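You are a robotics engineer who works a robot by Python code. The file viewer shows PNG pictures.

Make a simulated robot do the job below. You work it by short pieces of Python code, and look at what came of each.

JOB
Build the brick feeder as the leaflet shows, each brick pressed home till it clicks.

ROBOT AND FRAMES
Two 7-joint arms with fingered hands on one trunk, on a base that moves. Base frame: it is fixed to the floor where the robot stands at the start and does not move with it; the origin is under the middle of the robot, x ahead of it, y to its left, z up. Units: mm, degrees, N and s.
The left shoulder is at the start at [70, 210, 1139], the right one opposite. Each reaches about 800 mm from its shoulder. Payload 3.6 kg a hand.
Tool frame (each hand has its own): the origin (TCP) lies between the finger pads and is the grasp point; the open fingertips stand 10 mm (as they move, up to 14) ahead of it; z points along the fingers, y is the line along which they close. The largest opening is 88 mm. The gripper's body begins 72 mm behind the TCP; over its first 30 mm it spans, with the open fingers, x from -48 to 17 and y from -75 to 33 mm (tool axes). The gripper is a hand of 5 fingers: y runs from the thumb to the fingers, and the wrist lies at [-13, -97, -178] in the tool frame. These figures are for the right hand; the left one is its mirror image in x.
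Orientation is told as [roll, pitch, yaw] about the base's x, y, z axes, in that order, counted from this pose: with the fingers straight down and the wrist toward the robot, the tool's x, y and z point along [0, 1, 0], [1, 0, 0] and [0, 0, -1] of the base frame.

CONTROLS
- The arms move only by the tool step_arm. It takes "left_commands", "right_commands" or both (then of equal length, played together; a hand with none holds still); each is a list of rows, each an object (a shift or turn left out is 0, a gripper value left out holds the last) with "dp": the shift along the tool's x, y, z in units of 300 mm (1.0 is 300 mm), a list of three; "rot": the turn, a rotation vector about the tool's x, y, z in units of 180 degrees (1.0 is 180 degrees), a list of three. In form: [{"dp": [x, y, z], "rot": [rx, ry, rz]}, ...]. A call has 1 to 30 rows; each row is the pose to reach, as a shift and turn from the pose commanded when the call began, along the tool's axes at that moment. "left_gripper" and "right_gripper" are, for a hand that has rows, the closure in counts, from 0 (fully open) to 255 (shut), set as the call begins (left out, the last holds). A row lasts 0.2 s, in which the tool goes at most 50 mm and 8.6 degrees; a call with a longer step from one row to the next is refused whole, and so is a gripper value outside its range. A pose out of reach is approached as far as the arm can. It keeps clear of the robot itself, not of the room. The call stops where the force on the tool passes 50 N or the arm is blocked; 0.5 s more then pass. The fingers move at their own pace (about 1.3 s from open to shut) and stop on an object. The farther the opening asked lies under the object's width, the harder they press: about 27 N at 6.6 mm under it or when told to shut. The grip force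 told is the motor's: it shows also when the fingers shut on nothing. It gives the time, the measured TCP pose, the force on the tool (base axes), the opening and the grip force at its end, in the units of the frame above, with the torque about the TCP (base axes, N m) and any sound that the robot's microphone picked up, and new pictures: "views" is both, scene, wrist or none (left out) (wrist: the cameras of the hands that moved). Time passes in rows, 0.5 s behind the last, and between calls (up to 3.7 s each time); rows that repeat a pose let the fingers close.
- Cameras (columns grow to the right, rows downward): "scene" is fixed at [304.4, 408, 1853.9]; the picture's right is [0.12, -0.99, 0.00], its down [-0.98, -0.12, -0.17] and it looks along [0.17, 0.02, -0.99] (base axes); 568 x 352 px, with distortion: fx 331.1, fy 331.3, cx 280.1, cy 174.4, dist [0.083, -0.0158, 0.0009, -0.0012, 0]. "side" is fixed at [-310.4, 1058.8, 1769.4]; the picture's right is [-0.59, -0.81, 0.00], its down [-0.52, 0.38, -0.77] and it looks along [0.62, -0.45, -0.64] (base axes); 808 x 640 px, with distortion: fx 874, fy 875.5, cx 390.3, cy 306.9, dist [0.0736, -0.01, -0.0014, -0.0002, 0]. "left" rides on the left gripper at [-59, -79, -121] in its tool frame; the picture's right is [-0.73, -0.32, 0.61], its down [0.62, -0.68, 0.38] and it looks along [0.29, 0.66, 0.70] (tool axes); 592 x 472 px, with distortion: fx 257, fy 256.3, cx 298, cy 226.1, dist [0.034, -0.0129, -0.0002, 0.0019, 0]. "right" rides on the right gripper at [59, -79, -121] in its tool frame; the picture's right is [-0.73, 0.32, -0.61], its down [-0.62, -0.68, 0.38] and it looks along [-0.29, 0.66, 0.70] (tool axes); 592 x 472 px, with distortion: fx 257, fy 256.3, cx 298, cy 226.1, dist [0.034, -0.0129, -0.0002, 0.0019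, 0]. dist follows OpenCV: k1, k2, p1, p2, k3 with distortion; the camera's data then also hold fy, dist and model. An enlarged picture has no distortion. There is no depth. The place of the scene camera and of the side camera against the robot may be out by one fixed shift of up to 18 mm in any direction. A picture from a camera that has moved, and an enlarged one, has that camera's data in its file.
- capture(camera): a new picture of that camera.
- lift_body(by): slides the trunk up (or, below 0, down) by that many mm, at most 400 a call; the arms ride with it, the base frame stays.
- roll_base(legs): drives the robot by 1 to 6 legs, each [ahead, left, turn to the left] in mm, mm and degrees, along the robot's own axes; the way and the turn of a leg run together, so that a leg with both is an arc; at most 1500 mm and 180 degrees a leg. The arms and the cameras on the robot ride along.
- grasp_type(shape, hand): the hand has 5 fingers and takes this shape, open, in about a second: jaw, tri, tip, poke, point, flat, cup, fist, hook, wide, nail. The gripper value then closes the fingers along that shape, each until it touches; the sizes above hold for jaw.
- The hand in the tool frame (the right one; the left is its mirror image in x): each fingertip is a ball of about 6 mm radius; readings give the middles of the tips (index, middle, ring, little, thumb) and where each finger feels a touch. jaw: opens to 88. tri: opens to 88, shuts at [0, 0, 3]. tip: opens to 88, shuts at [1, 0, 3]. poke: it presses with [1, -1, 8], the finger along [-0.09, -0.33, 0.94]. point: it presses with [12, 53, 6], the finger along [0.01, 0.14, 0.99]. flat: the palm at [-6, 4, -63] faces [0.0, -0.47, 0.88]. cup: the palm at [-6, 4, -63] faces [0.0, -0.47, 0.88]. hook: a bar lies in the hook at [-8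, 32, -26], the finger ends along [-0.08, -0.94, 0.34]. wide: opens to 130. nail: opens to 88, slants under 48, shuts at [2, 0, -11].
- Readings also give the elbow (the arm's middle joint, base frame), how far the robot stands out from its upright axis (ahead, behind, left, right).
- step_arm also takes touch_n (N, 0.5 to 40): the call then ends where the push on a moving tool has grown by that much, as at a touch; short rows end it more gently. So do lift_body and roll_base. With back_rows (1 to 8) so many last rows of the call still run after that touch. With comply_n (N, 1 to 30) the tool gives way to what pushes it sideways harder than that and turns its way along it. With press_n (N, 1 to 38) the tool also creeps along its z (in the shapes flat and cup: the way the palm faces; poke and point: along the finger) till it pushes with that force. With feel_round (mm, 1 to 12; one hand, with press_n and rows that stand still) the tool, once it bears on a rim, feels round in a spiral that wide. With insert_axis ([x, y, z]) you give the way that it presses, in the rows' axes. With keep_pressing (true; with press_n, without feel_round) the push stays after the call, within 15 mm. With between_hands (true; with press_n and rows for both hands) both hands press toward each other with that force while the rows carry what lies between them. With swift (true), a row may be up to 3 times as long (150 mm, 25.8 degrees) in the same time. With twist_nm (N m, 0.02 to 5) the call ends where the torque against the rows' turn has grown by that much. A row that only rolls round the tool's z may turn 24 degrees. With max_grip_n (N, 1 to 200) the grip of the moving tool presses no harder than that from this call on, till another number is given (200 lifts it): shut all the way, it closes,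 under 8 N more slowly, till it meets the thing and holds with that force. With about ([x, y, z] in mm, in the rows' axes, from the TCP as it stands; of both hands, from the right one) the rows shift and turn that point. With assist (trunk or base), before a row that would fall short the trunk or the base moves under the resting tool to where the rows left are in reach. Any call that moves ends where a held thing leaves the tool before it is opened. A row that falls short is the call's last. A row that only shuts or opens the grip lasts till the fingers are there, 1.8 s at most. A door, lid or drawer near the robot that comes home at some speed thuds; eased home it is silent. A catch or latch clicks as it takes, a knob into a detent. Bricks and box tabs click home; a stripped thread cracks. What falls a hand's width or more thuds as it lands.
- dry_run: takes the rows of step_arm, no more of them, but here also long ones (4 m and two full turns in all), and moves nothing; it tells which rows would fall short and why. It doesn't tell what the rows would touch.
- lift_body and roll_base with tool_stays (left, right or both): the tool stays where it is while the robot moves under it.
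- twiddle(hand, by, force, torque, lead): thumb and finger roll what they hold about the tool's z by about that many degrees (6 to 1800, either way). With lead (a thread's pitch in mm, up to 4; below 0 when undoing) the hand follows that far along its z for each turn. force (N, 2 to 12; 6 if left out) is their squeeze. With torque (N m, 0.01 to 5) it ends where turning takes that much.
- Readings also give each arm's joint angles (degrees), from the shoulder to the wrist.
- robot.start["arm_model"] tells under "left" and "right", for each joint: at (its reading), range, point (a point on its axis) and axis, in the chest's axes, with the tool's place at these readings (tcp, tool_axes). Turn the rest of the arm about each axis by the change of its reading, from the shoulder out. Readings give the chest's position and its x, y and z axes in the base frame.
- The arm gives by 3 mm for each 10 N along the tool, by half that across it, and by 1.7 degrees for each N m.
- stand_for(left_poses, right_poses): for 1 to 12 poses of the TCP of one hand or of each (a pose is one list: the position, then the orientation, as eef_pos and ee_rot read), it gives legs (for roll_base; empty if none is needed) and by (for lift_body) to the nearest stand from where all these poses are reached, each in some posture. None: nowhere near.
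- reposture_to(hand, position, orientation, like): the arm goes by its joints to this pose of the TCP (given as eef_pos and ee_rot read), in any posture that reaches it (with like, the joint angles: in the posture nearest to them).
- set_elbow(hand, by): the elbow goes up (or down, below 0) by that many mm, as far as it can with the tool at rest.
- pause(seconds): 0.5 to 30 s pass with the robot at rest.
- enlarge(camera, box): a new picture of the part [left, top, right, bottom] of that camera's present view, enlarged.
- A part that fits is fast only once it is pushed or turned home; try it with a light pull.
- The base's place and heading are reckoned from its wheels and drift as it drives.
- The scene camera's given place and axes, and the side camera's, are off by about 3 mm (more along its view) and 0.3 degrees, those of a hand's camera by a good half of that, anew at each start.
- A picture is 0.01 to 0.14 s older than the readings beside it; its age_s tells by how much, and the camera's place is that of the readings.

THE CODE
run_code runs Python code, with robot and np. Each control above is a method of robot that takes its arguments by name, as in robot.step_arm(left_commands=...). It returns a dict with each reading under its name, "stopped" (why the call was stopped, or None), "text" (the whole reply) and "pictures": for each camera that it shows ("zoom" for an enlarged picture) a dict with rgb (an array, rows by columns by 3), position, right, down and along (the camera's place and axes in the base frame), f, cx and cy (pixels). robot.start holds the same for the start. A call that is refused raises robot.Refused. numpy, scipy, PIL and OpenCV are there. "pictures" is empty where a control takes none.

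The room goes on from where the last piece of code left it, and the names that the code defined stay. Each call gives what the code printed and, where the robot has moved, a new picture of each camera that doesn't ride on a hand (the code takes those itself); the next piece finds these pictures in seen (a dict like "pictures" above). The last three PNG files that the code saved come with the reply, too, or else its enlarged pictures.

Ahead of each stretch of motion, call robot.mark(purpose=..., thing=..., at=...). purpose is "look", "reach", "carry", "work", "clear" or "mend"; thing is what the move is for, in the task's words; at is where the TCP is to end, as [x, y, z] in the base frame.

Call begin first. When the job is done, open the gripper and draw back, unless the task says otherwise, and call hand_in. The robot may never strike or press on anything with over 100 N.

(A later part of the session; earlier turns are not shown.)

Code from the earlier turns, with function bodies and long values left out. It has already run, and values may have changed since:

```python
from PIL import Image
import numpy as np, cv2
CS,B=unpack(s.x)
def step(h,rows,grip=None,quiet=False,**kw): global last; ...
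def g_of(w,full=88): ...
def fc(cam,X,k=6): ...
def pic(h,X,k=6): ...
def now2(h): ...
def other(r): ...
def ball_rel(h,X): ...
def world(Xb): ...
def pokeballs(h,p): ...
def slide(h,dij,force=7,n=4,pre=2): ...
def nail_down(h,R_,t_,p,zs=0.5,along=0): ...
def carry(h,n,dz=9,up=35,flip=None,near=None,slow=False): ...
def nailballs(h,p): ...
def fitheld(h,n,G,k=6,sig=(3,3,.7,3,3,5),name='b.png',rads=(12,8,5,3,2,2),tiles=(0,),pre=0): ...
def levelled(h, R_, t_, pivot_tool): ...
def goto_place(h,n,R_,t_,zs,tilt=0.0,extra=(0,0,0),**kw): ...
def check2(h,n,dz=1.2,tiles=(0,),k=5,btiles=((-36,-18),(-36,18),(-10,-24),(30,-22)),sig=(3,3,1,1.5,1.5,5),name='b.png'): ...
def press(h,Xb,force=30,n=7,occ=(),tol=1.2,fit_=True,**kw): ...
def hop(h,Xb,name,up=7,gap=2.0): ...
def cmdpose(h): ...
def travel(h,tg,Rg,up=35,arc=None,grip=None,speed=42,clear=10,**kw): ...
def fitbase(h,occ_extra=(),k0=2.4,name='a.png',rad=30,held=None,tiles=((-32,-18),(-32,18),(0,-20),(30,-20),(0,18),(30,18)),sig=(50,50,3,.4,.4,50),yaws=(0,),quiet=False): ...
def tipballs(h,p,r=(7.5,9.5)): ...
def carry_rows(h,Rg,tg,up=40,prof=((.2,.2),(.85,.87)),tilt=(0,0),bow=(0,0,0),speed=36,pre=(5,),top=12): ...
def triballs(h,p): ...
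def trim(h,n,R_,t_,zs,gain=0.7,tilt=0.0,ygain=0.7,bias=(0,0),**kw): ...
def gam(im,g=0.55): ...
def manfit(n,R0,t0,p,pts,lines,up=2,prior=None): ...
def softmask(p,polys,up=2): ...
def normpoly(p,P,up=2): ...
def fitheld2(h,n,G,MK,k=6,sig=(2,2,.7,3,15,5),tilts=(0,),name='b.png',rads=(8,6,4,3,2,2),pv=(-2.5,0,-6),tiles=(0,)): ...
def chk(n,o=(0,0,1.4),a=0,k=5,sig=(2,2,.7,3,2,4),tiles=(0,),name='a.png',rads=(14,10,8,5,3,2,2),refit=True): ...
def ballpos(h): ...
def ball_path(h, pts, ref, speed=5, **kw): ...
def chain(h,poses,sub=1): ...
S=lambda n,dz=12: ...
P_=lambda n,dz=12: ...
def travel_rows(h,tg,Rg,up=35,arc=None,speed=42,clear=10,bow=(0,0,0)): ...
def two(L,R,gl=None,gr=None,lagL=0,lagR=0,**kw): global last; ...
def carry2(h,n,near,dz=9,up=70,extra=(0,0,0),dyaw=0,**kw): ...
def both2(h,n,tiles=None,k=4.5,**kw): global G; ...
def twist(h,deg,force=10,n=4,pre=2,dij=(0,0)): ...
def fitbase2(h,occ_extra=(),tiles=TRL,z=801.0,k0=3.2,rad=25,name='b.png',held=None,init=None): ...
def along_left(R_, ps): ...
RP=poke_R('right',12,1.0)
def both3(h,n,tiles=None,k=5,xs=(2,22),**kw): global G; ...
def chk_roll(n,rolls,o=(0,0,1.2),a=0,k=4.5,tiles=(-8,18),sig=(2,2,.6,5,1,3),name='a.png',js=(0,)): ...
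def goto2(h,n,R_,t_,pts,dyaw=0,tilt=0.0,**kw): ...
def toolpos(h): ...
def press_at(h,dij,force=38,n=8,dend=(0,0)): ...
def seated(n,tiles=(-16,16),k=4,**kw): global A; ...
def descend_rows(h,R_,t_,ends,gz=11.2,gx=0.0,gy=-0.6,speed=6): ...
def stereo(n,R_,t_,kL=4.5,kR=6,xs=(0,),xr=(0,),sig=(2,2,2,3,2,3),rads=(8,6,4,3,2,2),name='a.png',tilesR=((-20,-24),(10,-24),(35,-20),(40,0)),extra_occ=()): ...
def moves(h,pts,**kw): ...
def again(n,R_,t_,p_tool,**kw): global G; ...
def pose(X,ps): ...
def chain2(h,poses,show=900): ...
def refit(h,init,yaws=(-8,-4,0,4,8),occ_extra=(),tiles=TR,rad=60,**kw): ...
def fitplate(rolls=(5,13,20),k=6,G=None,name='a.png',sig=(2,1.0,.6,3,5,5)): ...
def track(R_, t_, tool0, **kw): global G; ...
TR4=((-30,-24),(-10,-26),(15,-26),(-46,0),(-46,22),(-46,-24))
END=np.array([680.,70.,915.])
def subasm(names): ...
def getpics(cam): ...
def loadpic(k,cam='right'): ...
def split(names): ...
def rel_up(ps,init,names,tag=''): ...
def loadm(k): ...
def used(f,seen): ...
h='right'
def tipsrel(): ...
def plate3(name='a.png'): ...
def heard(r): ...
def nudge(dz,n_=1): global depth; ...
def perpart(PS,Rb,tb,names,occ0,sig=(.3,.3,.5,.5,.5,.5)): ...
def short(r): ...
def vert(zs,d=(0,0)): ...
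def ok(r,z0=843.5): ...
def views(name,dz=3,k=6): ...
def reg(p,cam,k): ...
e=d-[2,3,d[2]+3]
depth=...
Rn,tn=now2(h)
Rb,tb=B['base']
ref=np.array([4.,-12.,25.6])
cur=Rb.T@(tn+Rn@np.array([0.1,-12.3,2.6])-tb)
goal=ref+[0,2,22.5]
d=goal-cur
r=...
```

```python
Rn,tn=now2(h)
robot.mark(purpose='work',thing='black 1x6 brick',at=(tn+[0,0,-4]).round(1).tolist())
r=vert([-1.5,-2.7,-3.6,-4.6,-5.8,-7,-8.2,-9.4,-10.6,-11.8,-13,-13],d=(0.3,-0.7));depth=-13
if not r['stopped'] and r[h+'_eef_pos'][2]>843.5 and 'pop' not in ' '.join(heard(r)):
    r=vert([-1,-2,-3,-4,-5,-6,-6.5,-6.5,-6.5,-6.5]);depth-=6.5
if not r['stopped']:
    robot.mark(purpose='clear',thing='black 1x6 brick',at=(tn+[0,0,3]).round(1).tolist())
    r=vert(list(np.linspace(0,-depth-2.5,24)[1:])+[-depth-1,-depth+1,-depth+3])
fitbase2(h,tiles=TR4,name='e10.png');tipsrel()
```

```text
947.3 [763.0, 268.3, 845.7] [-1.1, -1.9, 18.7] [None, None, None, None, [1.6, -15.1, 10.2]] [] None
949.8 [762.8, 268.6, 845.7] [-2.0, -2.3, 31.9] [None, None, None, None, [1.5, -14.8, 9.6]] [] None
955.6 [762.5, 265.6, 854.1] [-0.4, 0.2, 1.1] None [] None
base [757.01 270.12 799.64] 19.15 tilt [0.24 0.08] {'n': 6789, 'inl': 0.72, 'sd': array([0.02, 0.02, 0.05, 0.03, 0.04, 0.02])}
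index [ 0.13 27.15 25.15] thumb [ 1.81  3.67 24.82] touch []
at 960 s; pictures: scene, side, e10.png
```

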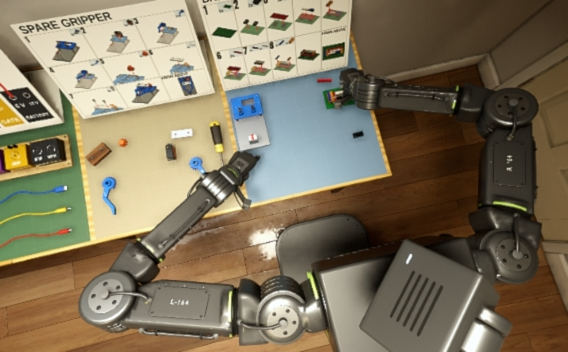

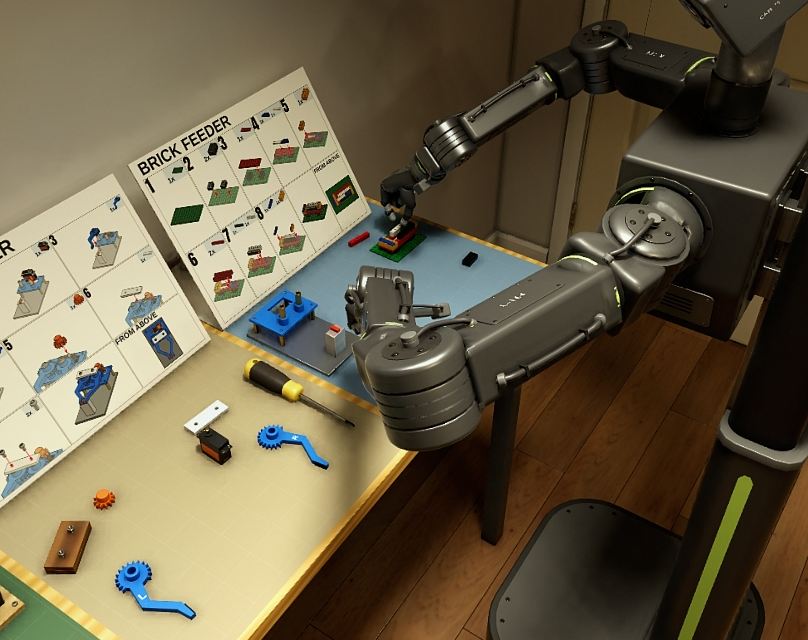

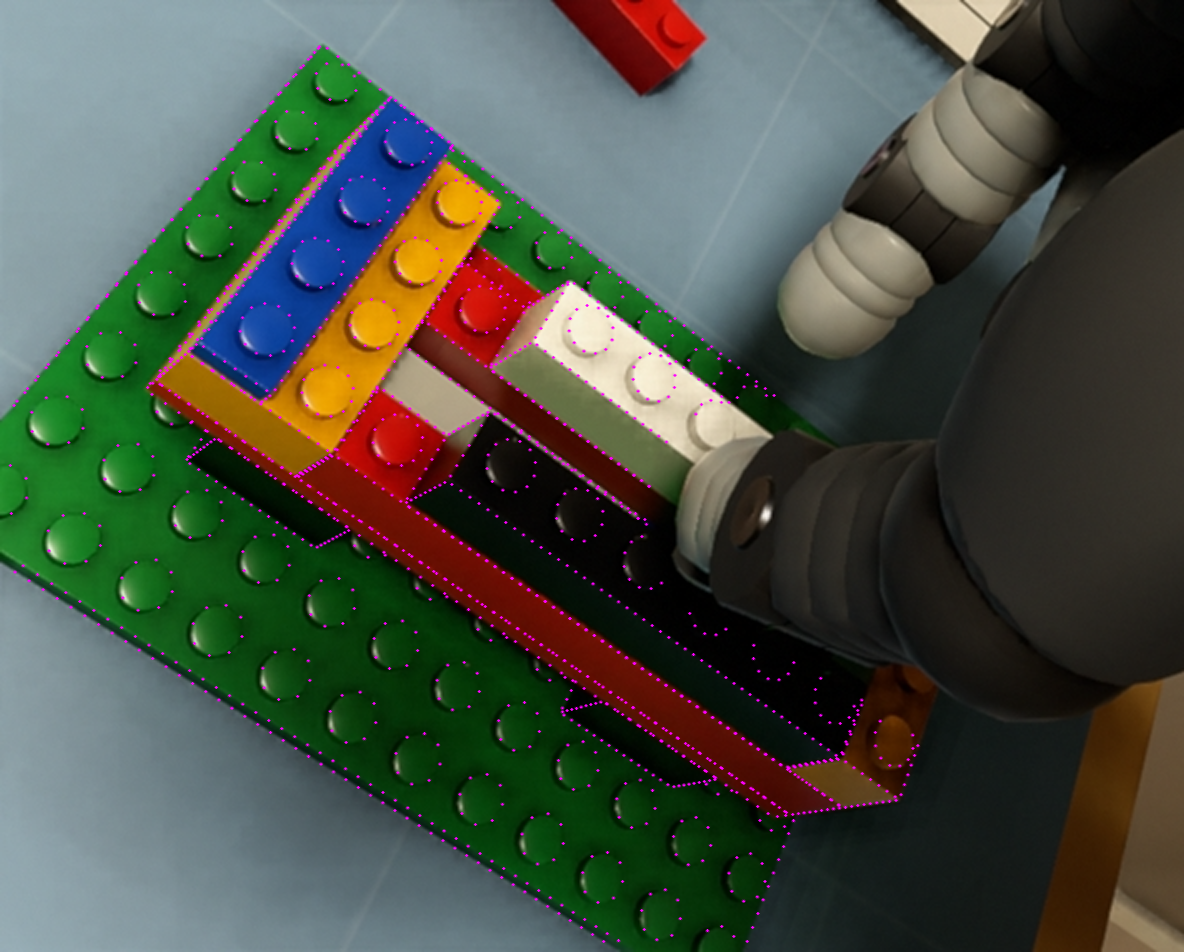

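```python
Rn,tn=now2(h);Rb,tb=B['base']
n='bpl';ref=np.array([-35.6,-4.,25.6])
cur=Rb.T@(tn+Rn@np.array([0.2,-12.7,2.7])-tb);goal=ref+[0,1.5,16];d=goal-cur;print(cur,d)
robot.mark(purpose='reach',thing='blue 1x4 plate',at=(tn+Rb@d).round(1).tolist())
r=moves(h,[(d[0]*.13,d[1]*.13,0.5),(d[0]*.42,d[1]*.42,0.5),(d[0]*.72,d[1]*.72,-1),(d[0]*.93,d[1]*.93,d[2]*.5),(d[0],d[1],d[2]*.85),tuple(d)],quiet=True);short(r)
fitbase2(h,tiles=TR4,name=None);tipsrel();print(r[h+'_fingertips'])
V=views('e11.png',dz=4)
```

```text
[ 5.62 -9.54 50.92] [-41.22   7.04  -9.32]
964.0 [756.8, 306.9, 843.9] [0.2, 0.2, -0.2] None [] None
base [756.95 270.26 800.43] 18.99 tilt [0.39 0.08] {'n': 6057, 'inl': 0.76, 'sd': array([0.03, 0.03, 0.06, 0.04, 0.04, 0.02])}
index [-2.21 26.27 15.55] thumb [-0.53  2.79 15.16] touch []
[[1.4, 12.0, 2.9], [-7.4, -2.7, -39.1], [-21.0, -5.9, -46.2], [-30.4, -7.1, -52.2], [0.0, -11.5, 3.2]]
at 969 s; pictures: scene, side, e11.png
```

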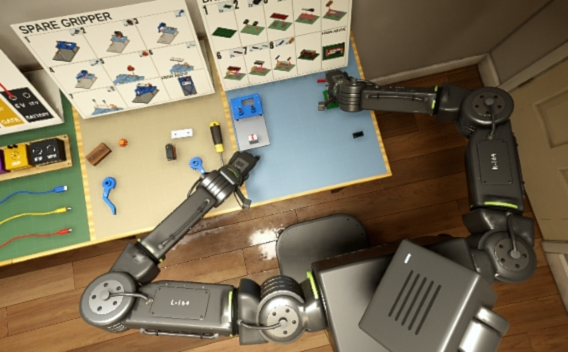

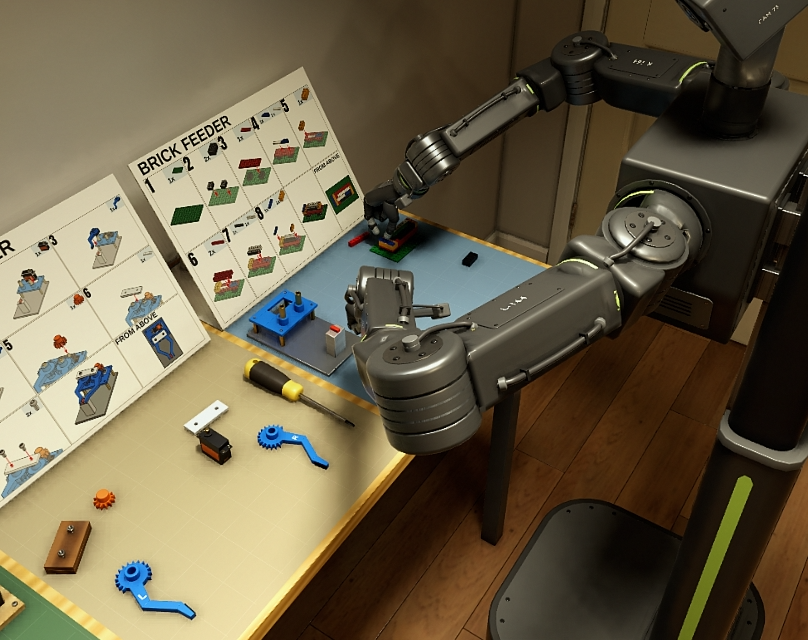

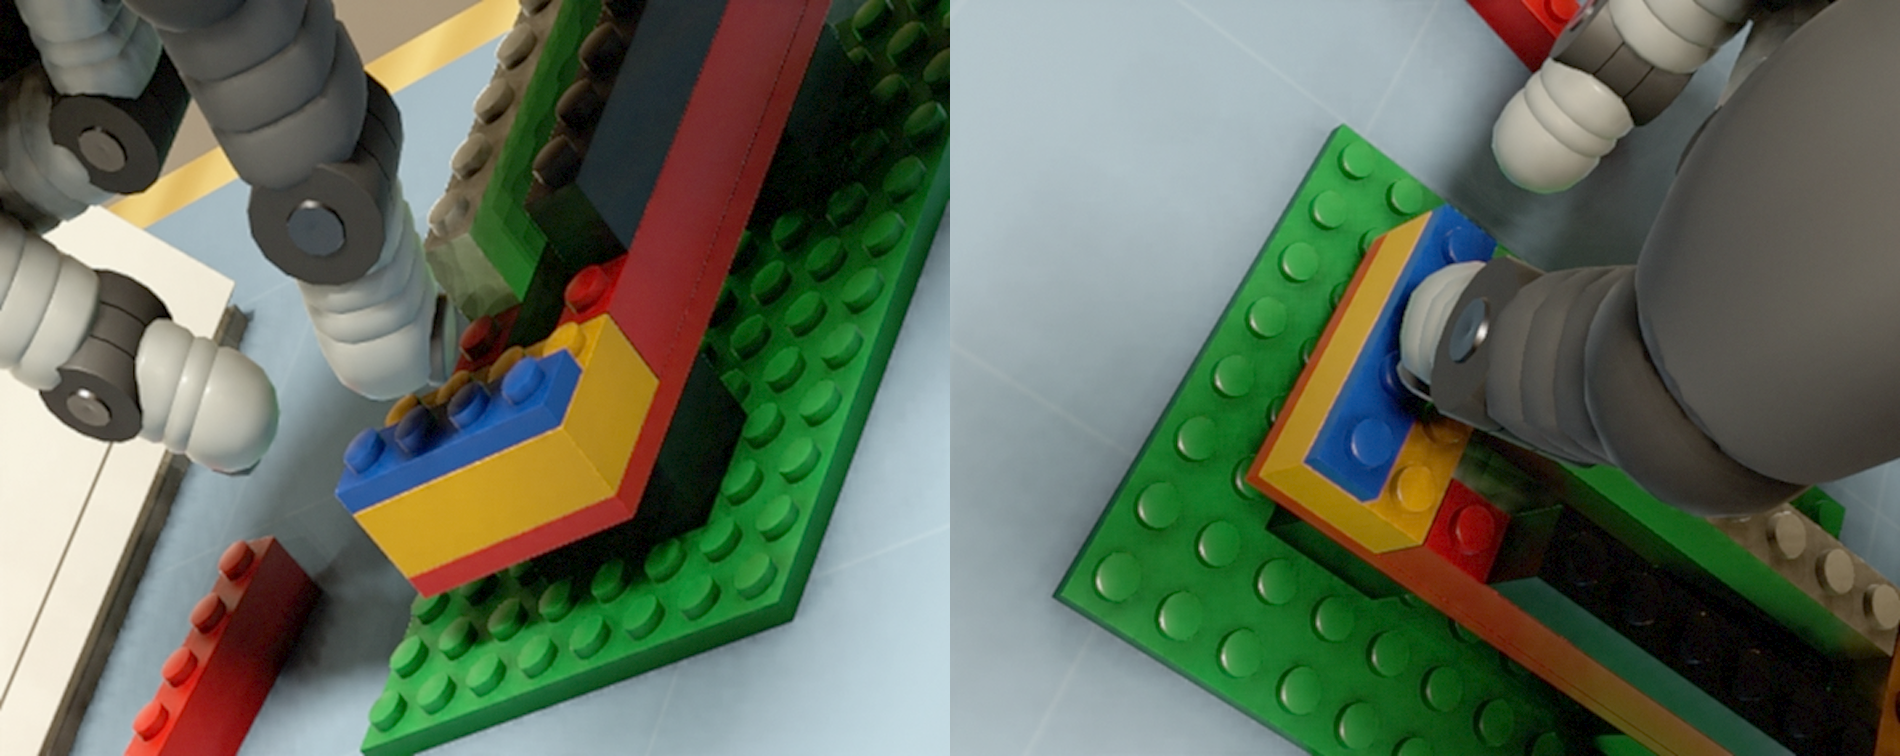

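```python
Rn,tn=now2(h)
robot.mark(purpose='work',thing='blue 1x4 plate',at=(tn+[0,0,-3.5]).round(1).tolist())
r=vert([-1.3,-2.3,-3.1,-4,-5,-6,-7,-8,-9,-10,-11,-12,-13,-13],d=(0.6,-0.3));depth=-13
if not r['stopped'] and r[h+'_eef_pos'][2]>837 and 'pop' not in ' '.join(heard(r)):
    r=vert([-1,-2,-3,-4,-5,-6,-6.8,-6.8,-6.8,-6.8,-6.8]);depth-=6.8
if not r['stopped']:
    robot.mark(purpose='clear',thing='blue 1x4 plate',at=(tn+[0,0,3]).round(1).tolist())
    r=vert(list(np.linspace(0,-depth-2.2,26)[1:])+[-depth-1,-depth+1,-depth+3])
fitbase2(h,tiles=TR4,name='e12.png');tipsrel()
```

```text
974.3 [754.5, 308.6, 839.2] [-2.7, -1.3, 19.4] [None, None, None, None, [-0.5, -15.5, 9.2]] [] None
977.2 [753.6, 306.6, 840.1] [0.0, -2.3, 32.5] [None, None, None, None, [1.0, -14.8, 10.0]] [] None
983.4 [756.4, 307.0, 847.0] [0.7, -1.4, -0.1] None [] None
base [755.31 269.13 801.14] 19.45 tilt [0.23 0.26] {'n': 6370, 'inl': 0.77, 'sd': array([0.03, 0.03, 0.05, 0.04, 0.04, 0.02])}
index [-1.81 28.43 18.43] thumb [ 0.03  4.24 19.25] touch []
at 988 s; pictures: scene, side, e12.png
```

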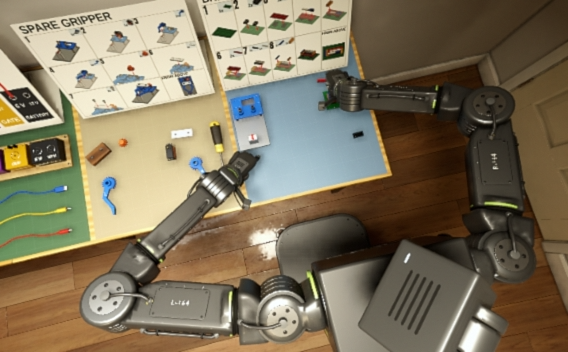

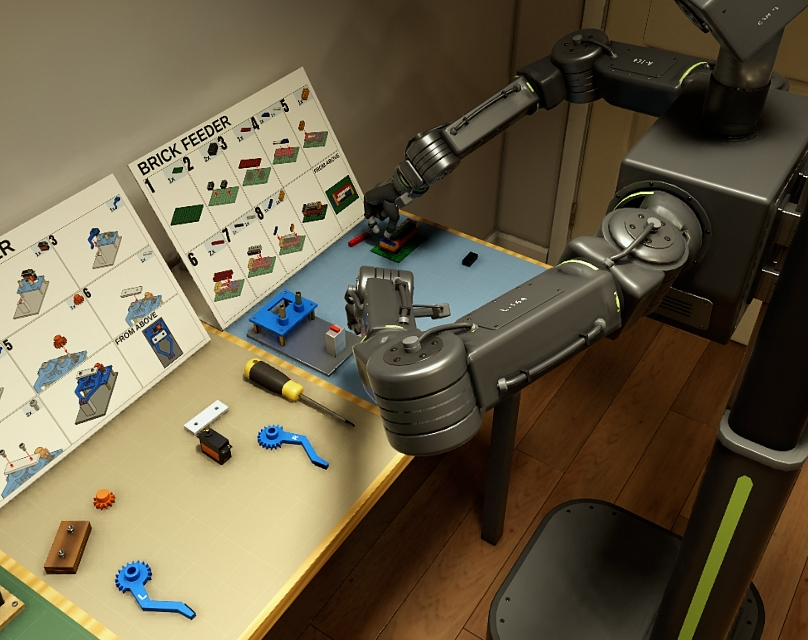

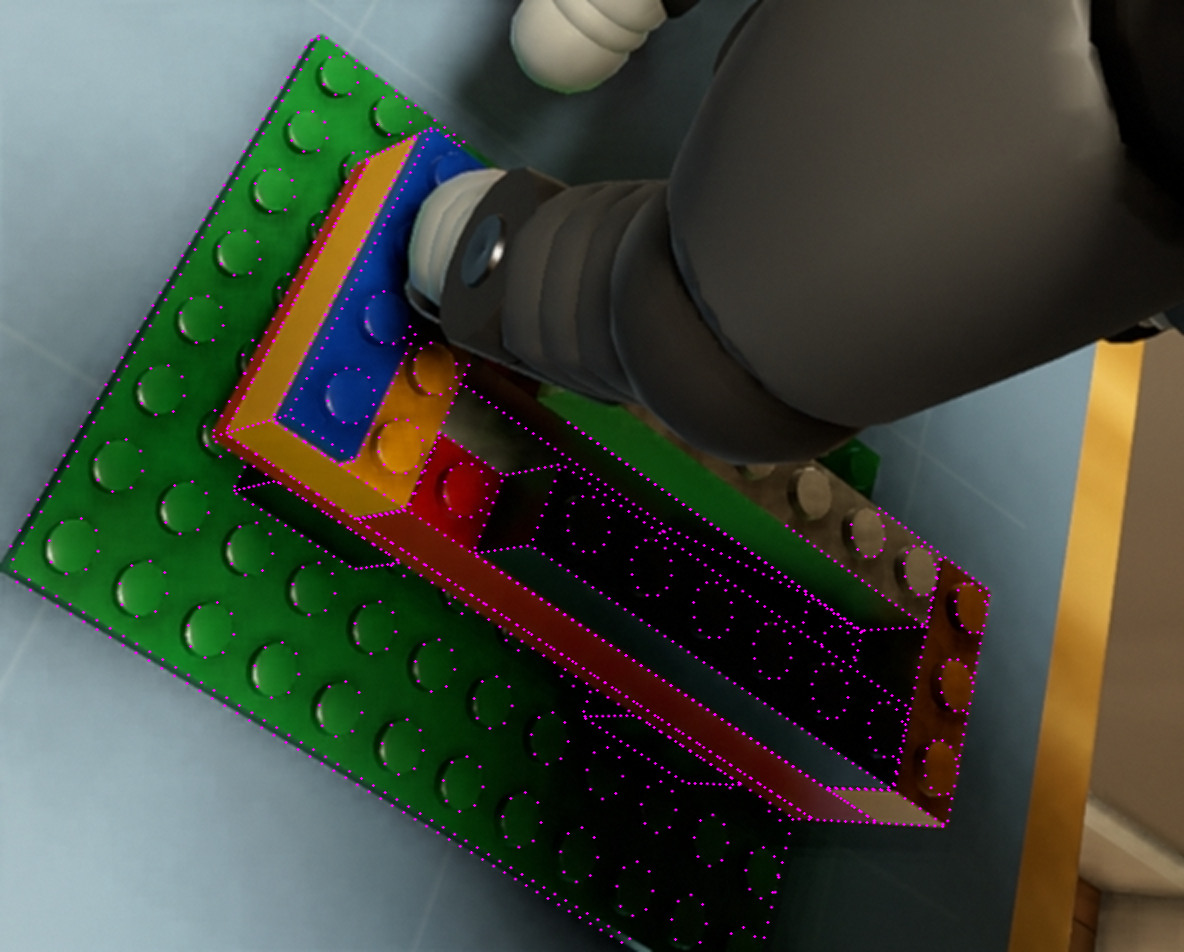

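```python
rows=travel_rows('right',np.array(END,float),RP,up=55,clear=22)
t_=robot.dry_run(right_commands=rows)['text'];print(len(rows),t_[:150])
if t_.startswith('every row'):
    robot.mark(purpose='clear',thing='brick feeder',at=[float(v) for v in END])
    r=step(h,rows,grip=0,max_grip_n=200);other(r)
ps=fc('side',world([0,0,14]),11);pl=pic('left',world([0,0,16]),6.5);pc=fc('scene',world([0,0,20]),9)
Image.fromarray(gam(np.hstack([cv2.resize(q['rgb'],(950,756),interpolation=cv2.INTER_CUBIC) for q in (ps,pl)]),.65)).save('f1.png')
Image.fromarray(gam(cv2.resize(pc['rgb'],None,fx=1.6,fy=1.6,interpolation=cv2.INTER_CUBIC),.75)).save('f2.png')
s0=robot.start['pictures']['side']['rgb'];s1=robot.capture(camera='side')['pictures']['side']['rgb']
Image.fromarray(np.hstack([s0,s1])).save('f3.png')
```

```text
11 every row is in reach
right fingertips at the last pose, as now bent (base frame): [[692.0, 73.0, 915.0], [667.0, 56.0, 949.0], [665.0, 41.0, 953.0], 
t 992.5 stop None pos [677.9, 71.0, 911.6] rot [5.6, -19.4, 11.2] F [0.3, -0.9, 0.2] M [-0.03, 0.0, 0.05] gap 76.4 grip 0.1
  tips [[-0.8, 48.8, 2.3], [-7.4, -2.7, -39.1], [-21.0, -5.9, -46.2], [-30.4, -7.1, -52.2], [-0.2, -50.7, 1.1]] q [81.1, 79.6, -112.8, 139.5, 2.6, -62.4, 101.3]
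   right joints allow a turn about the tool's z of [20.0, -40.0]
[]
at 994 s; pictures: scene, side, f1.png, f2.png, f3.png
```

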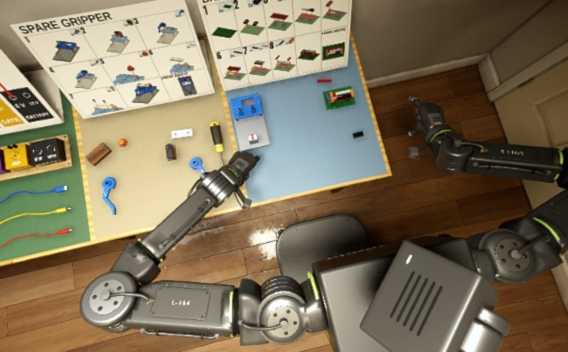

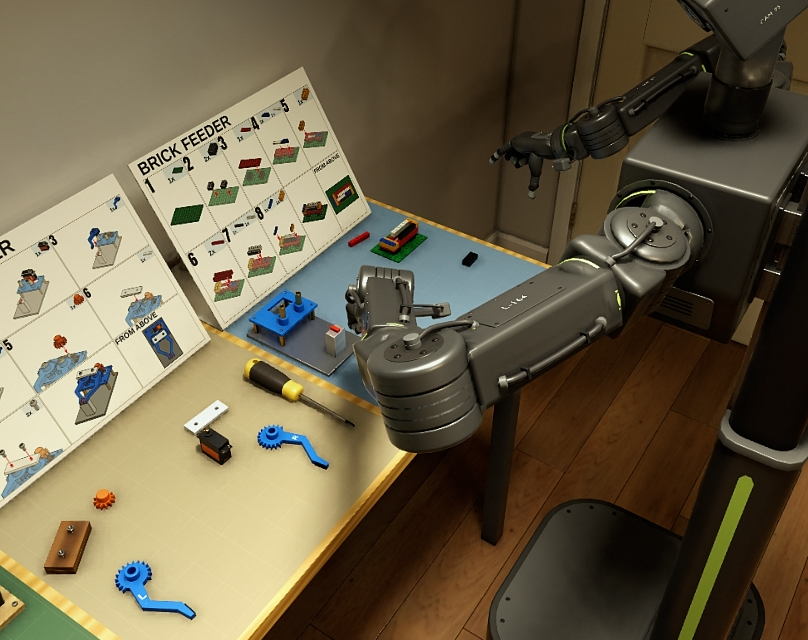

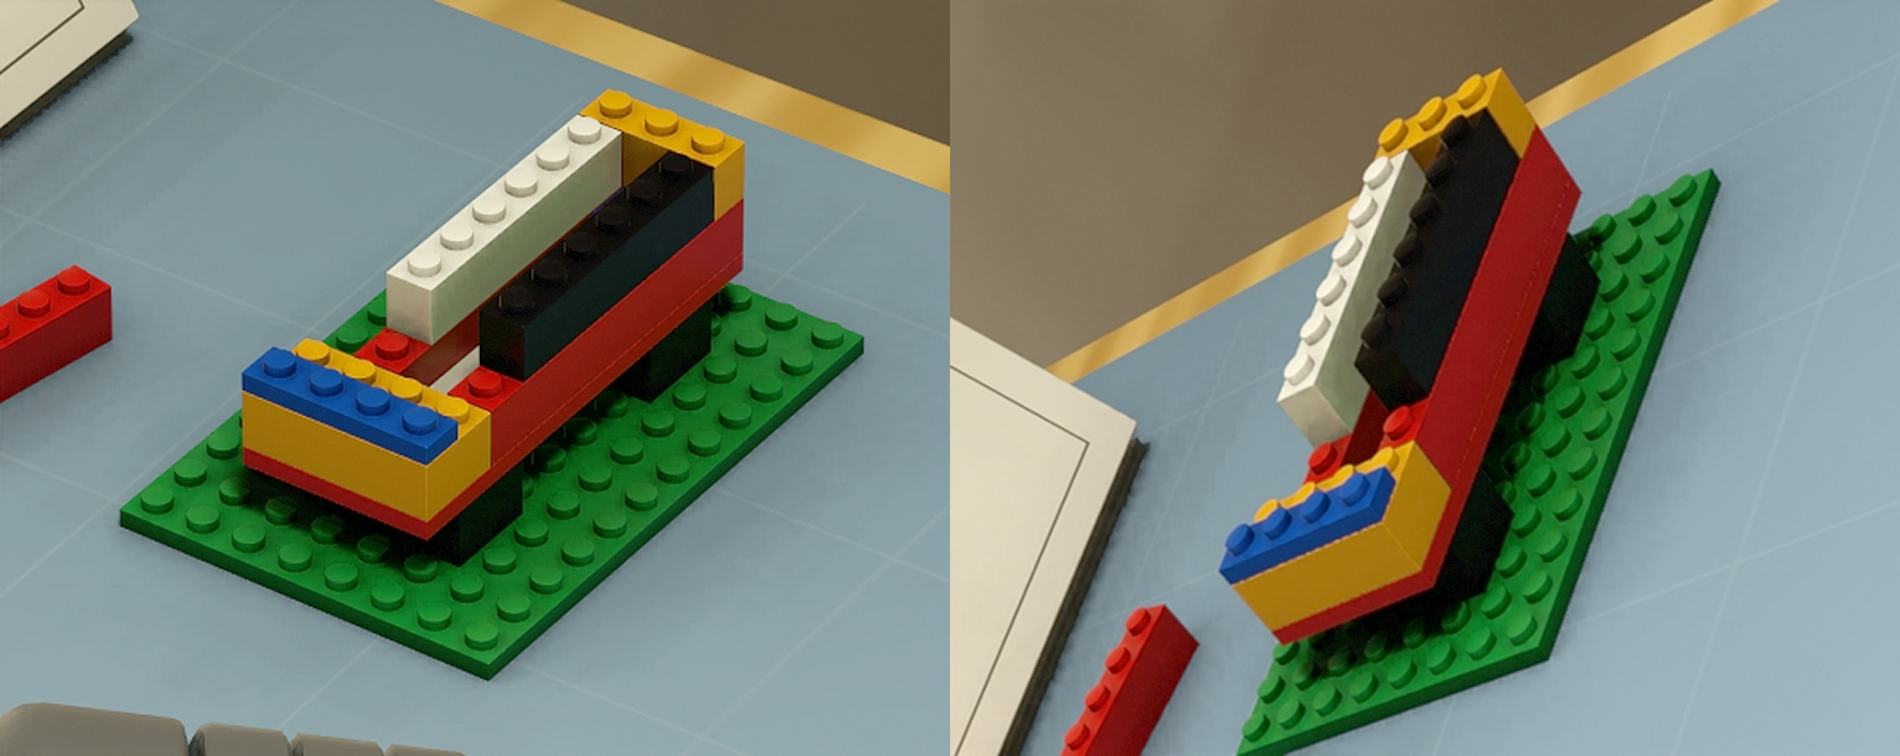

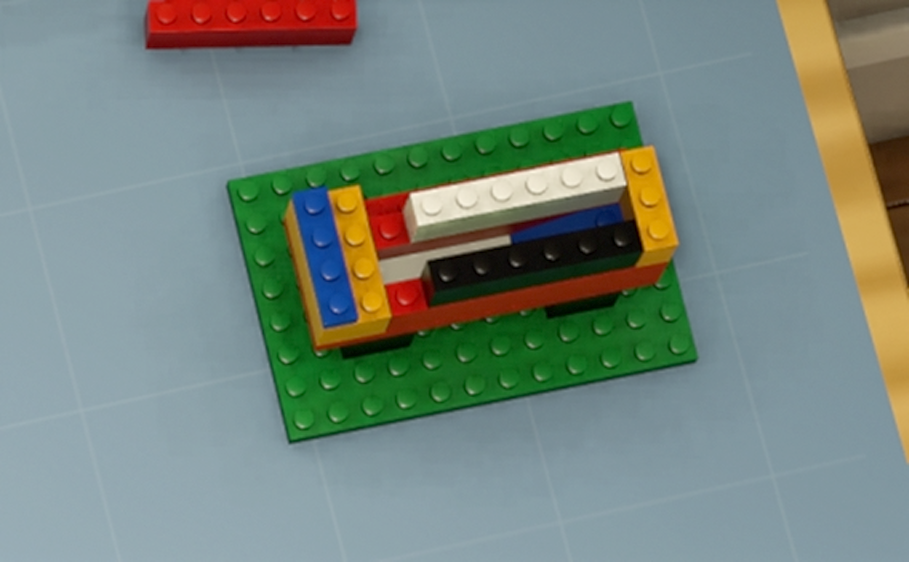

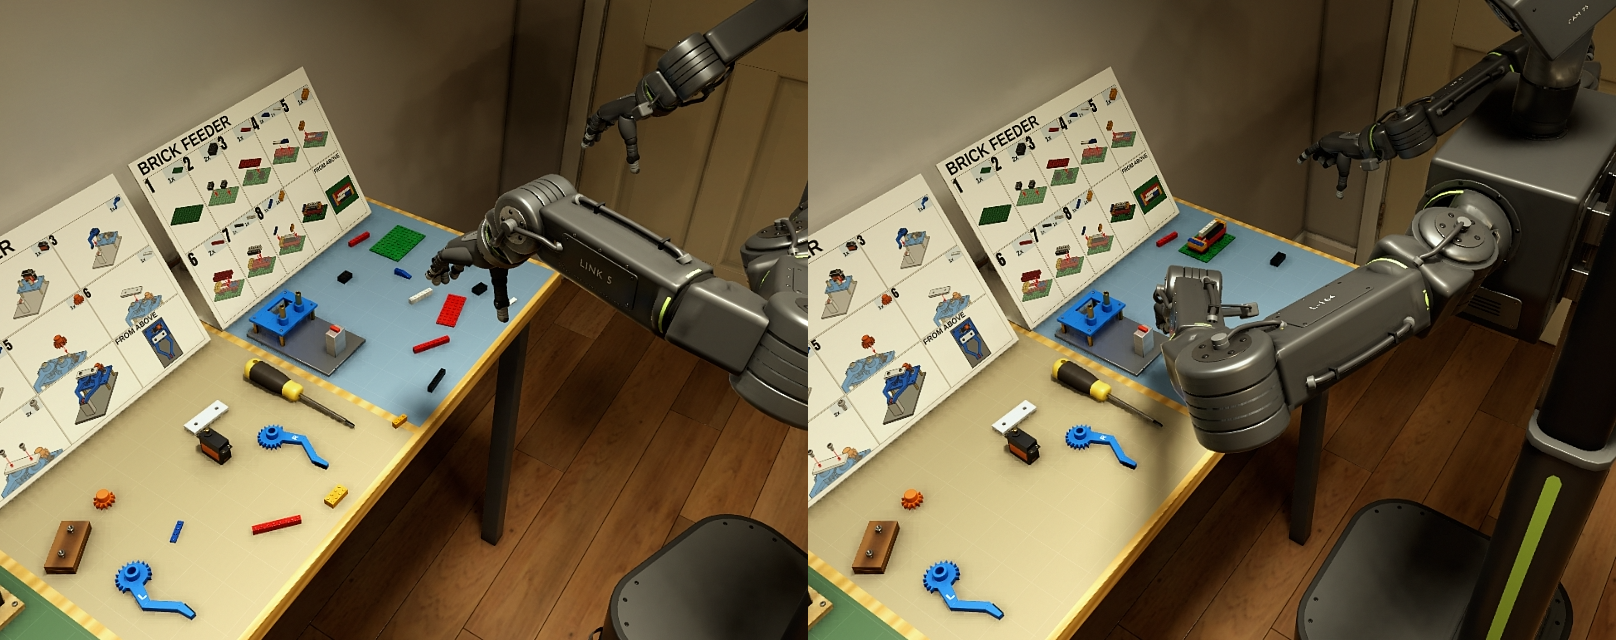

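Request:
hand_in()

```text
Handed in.
```

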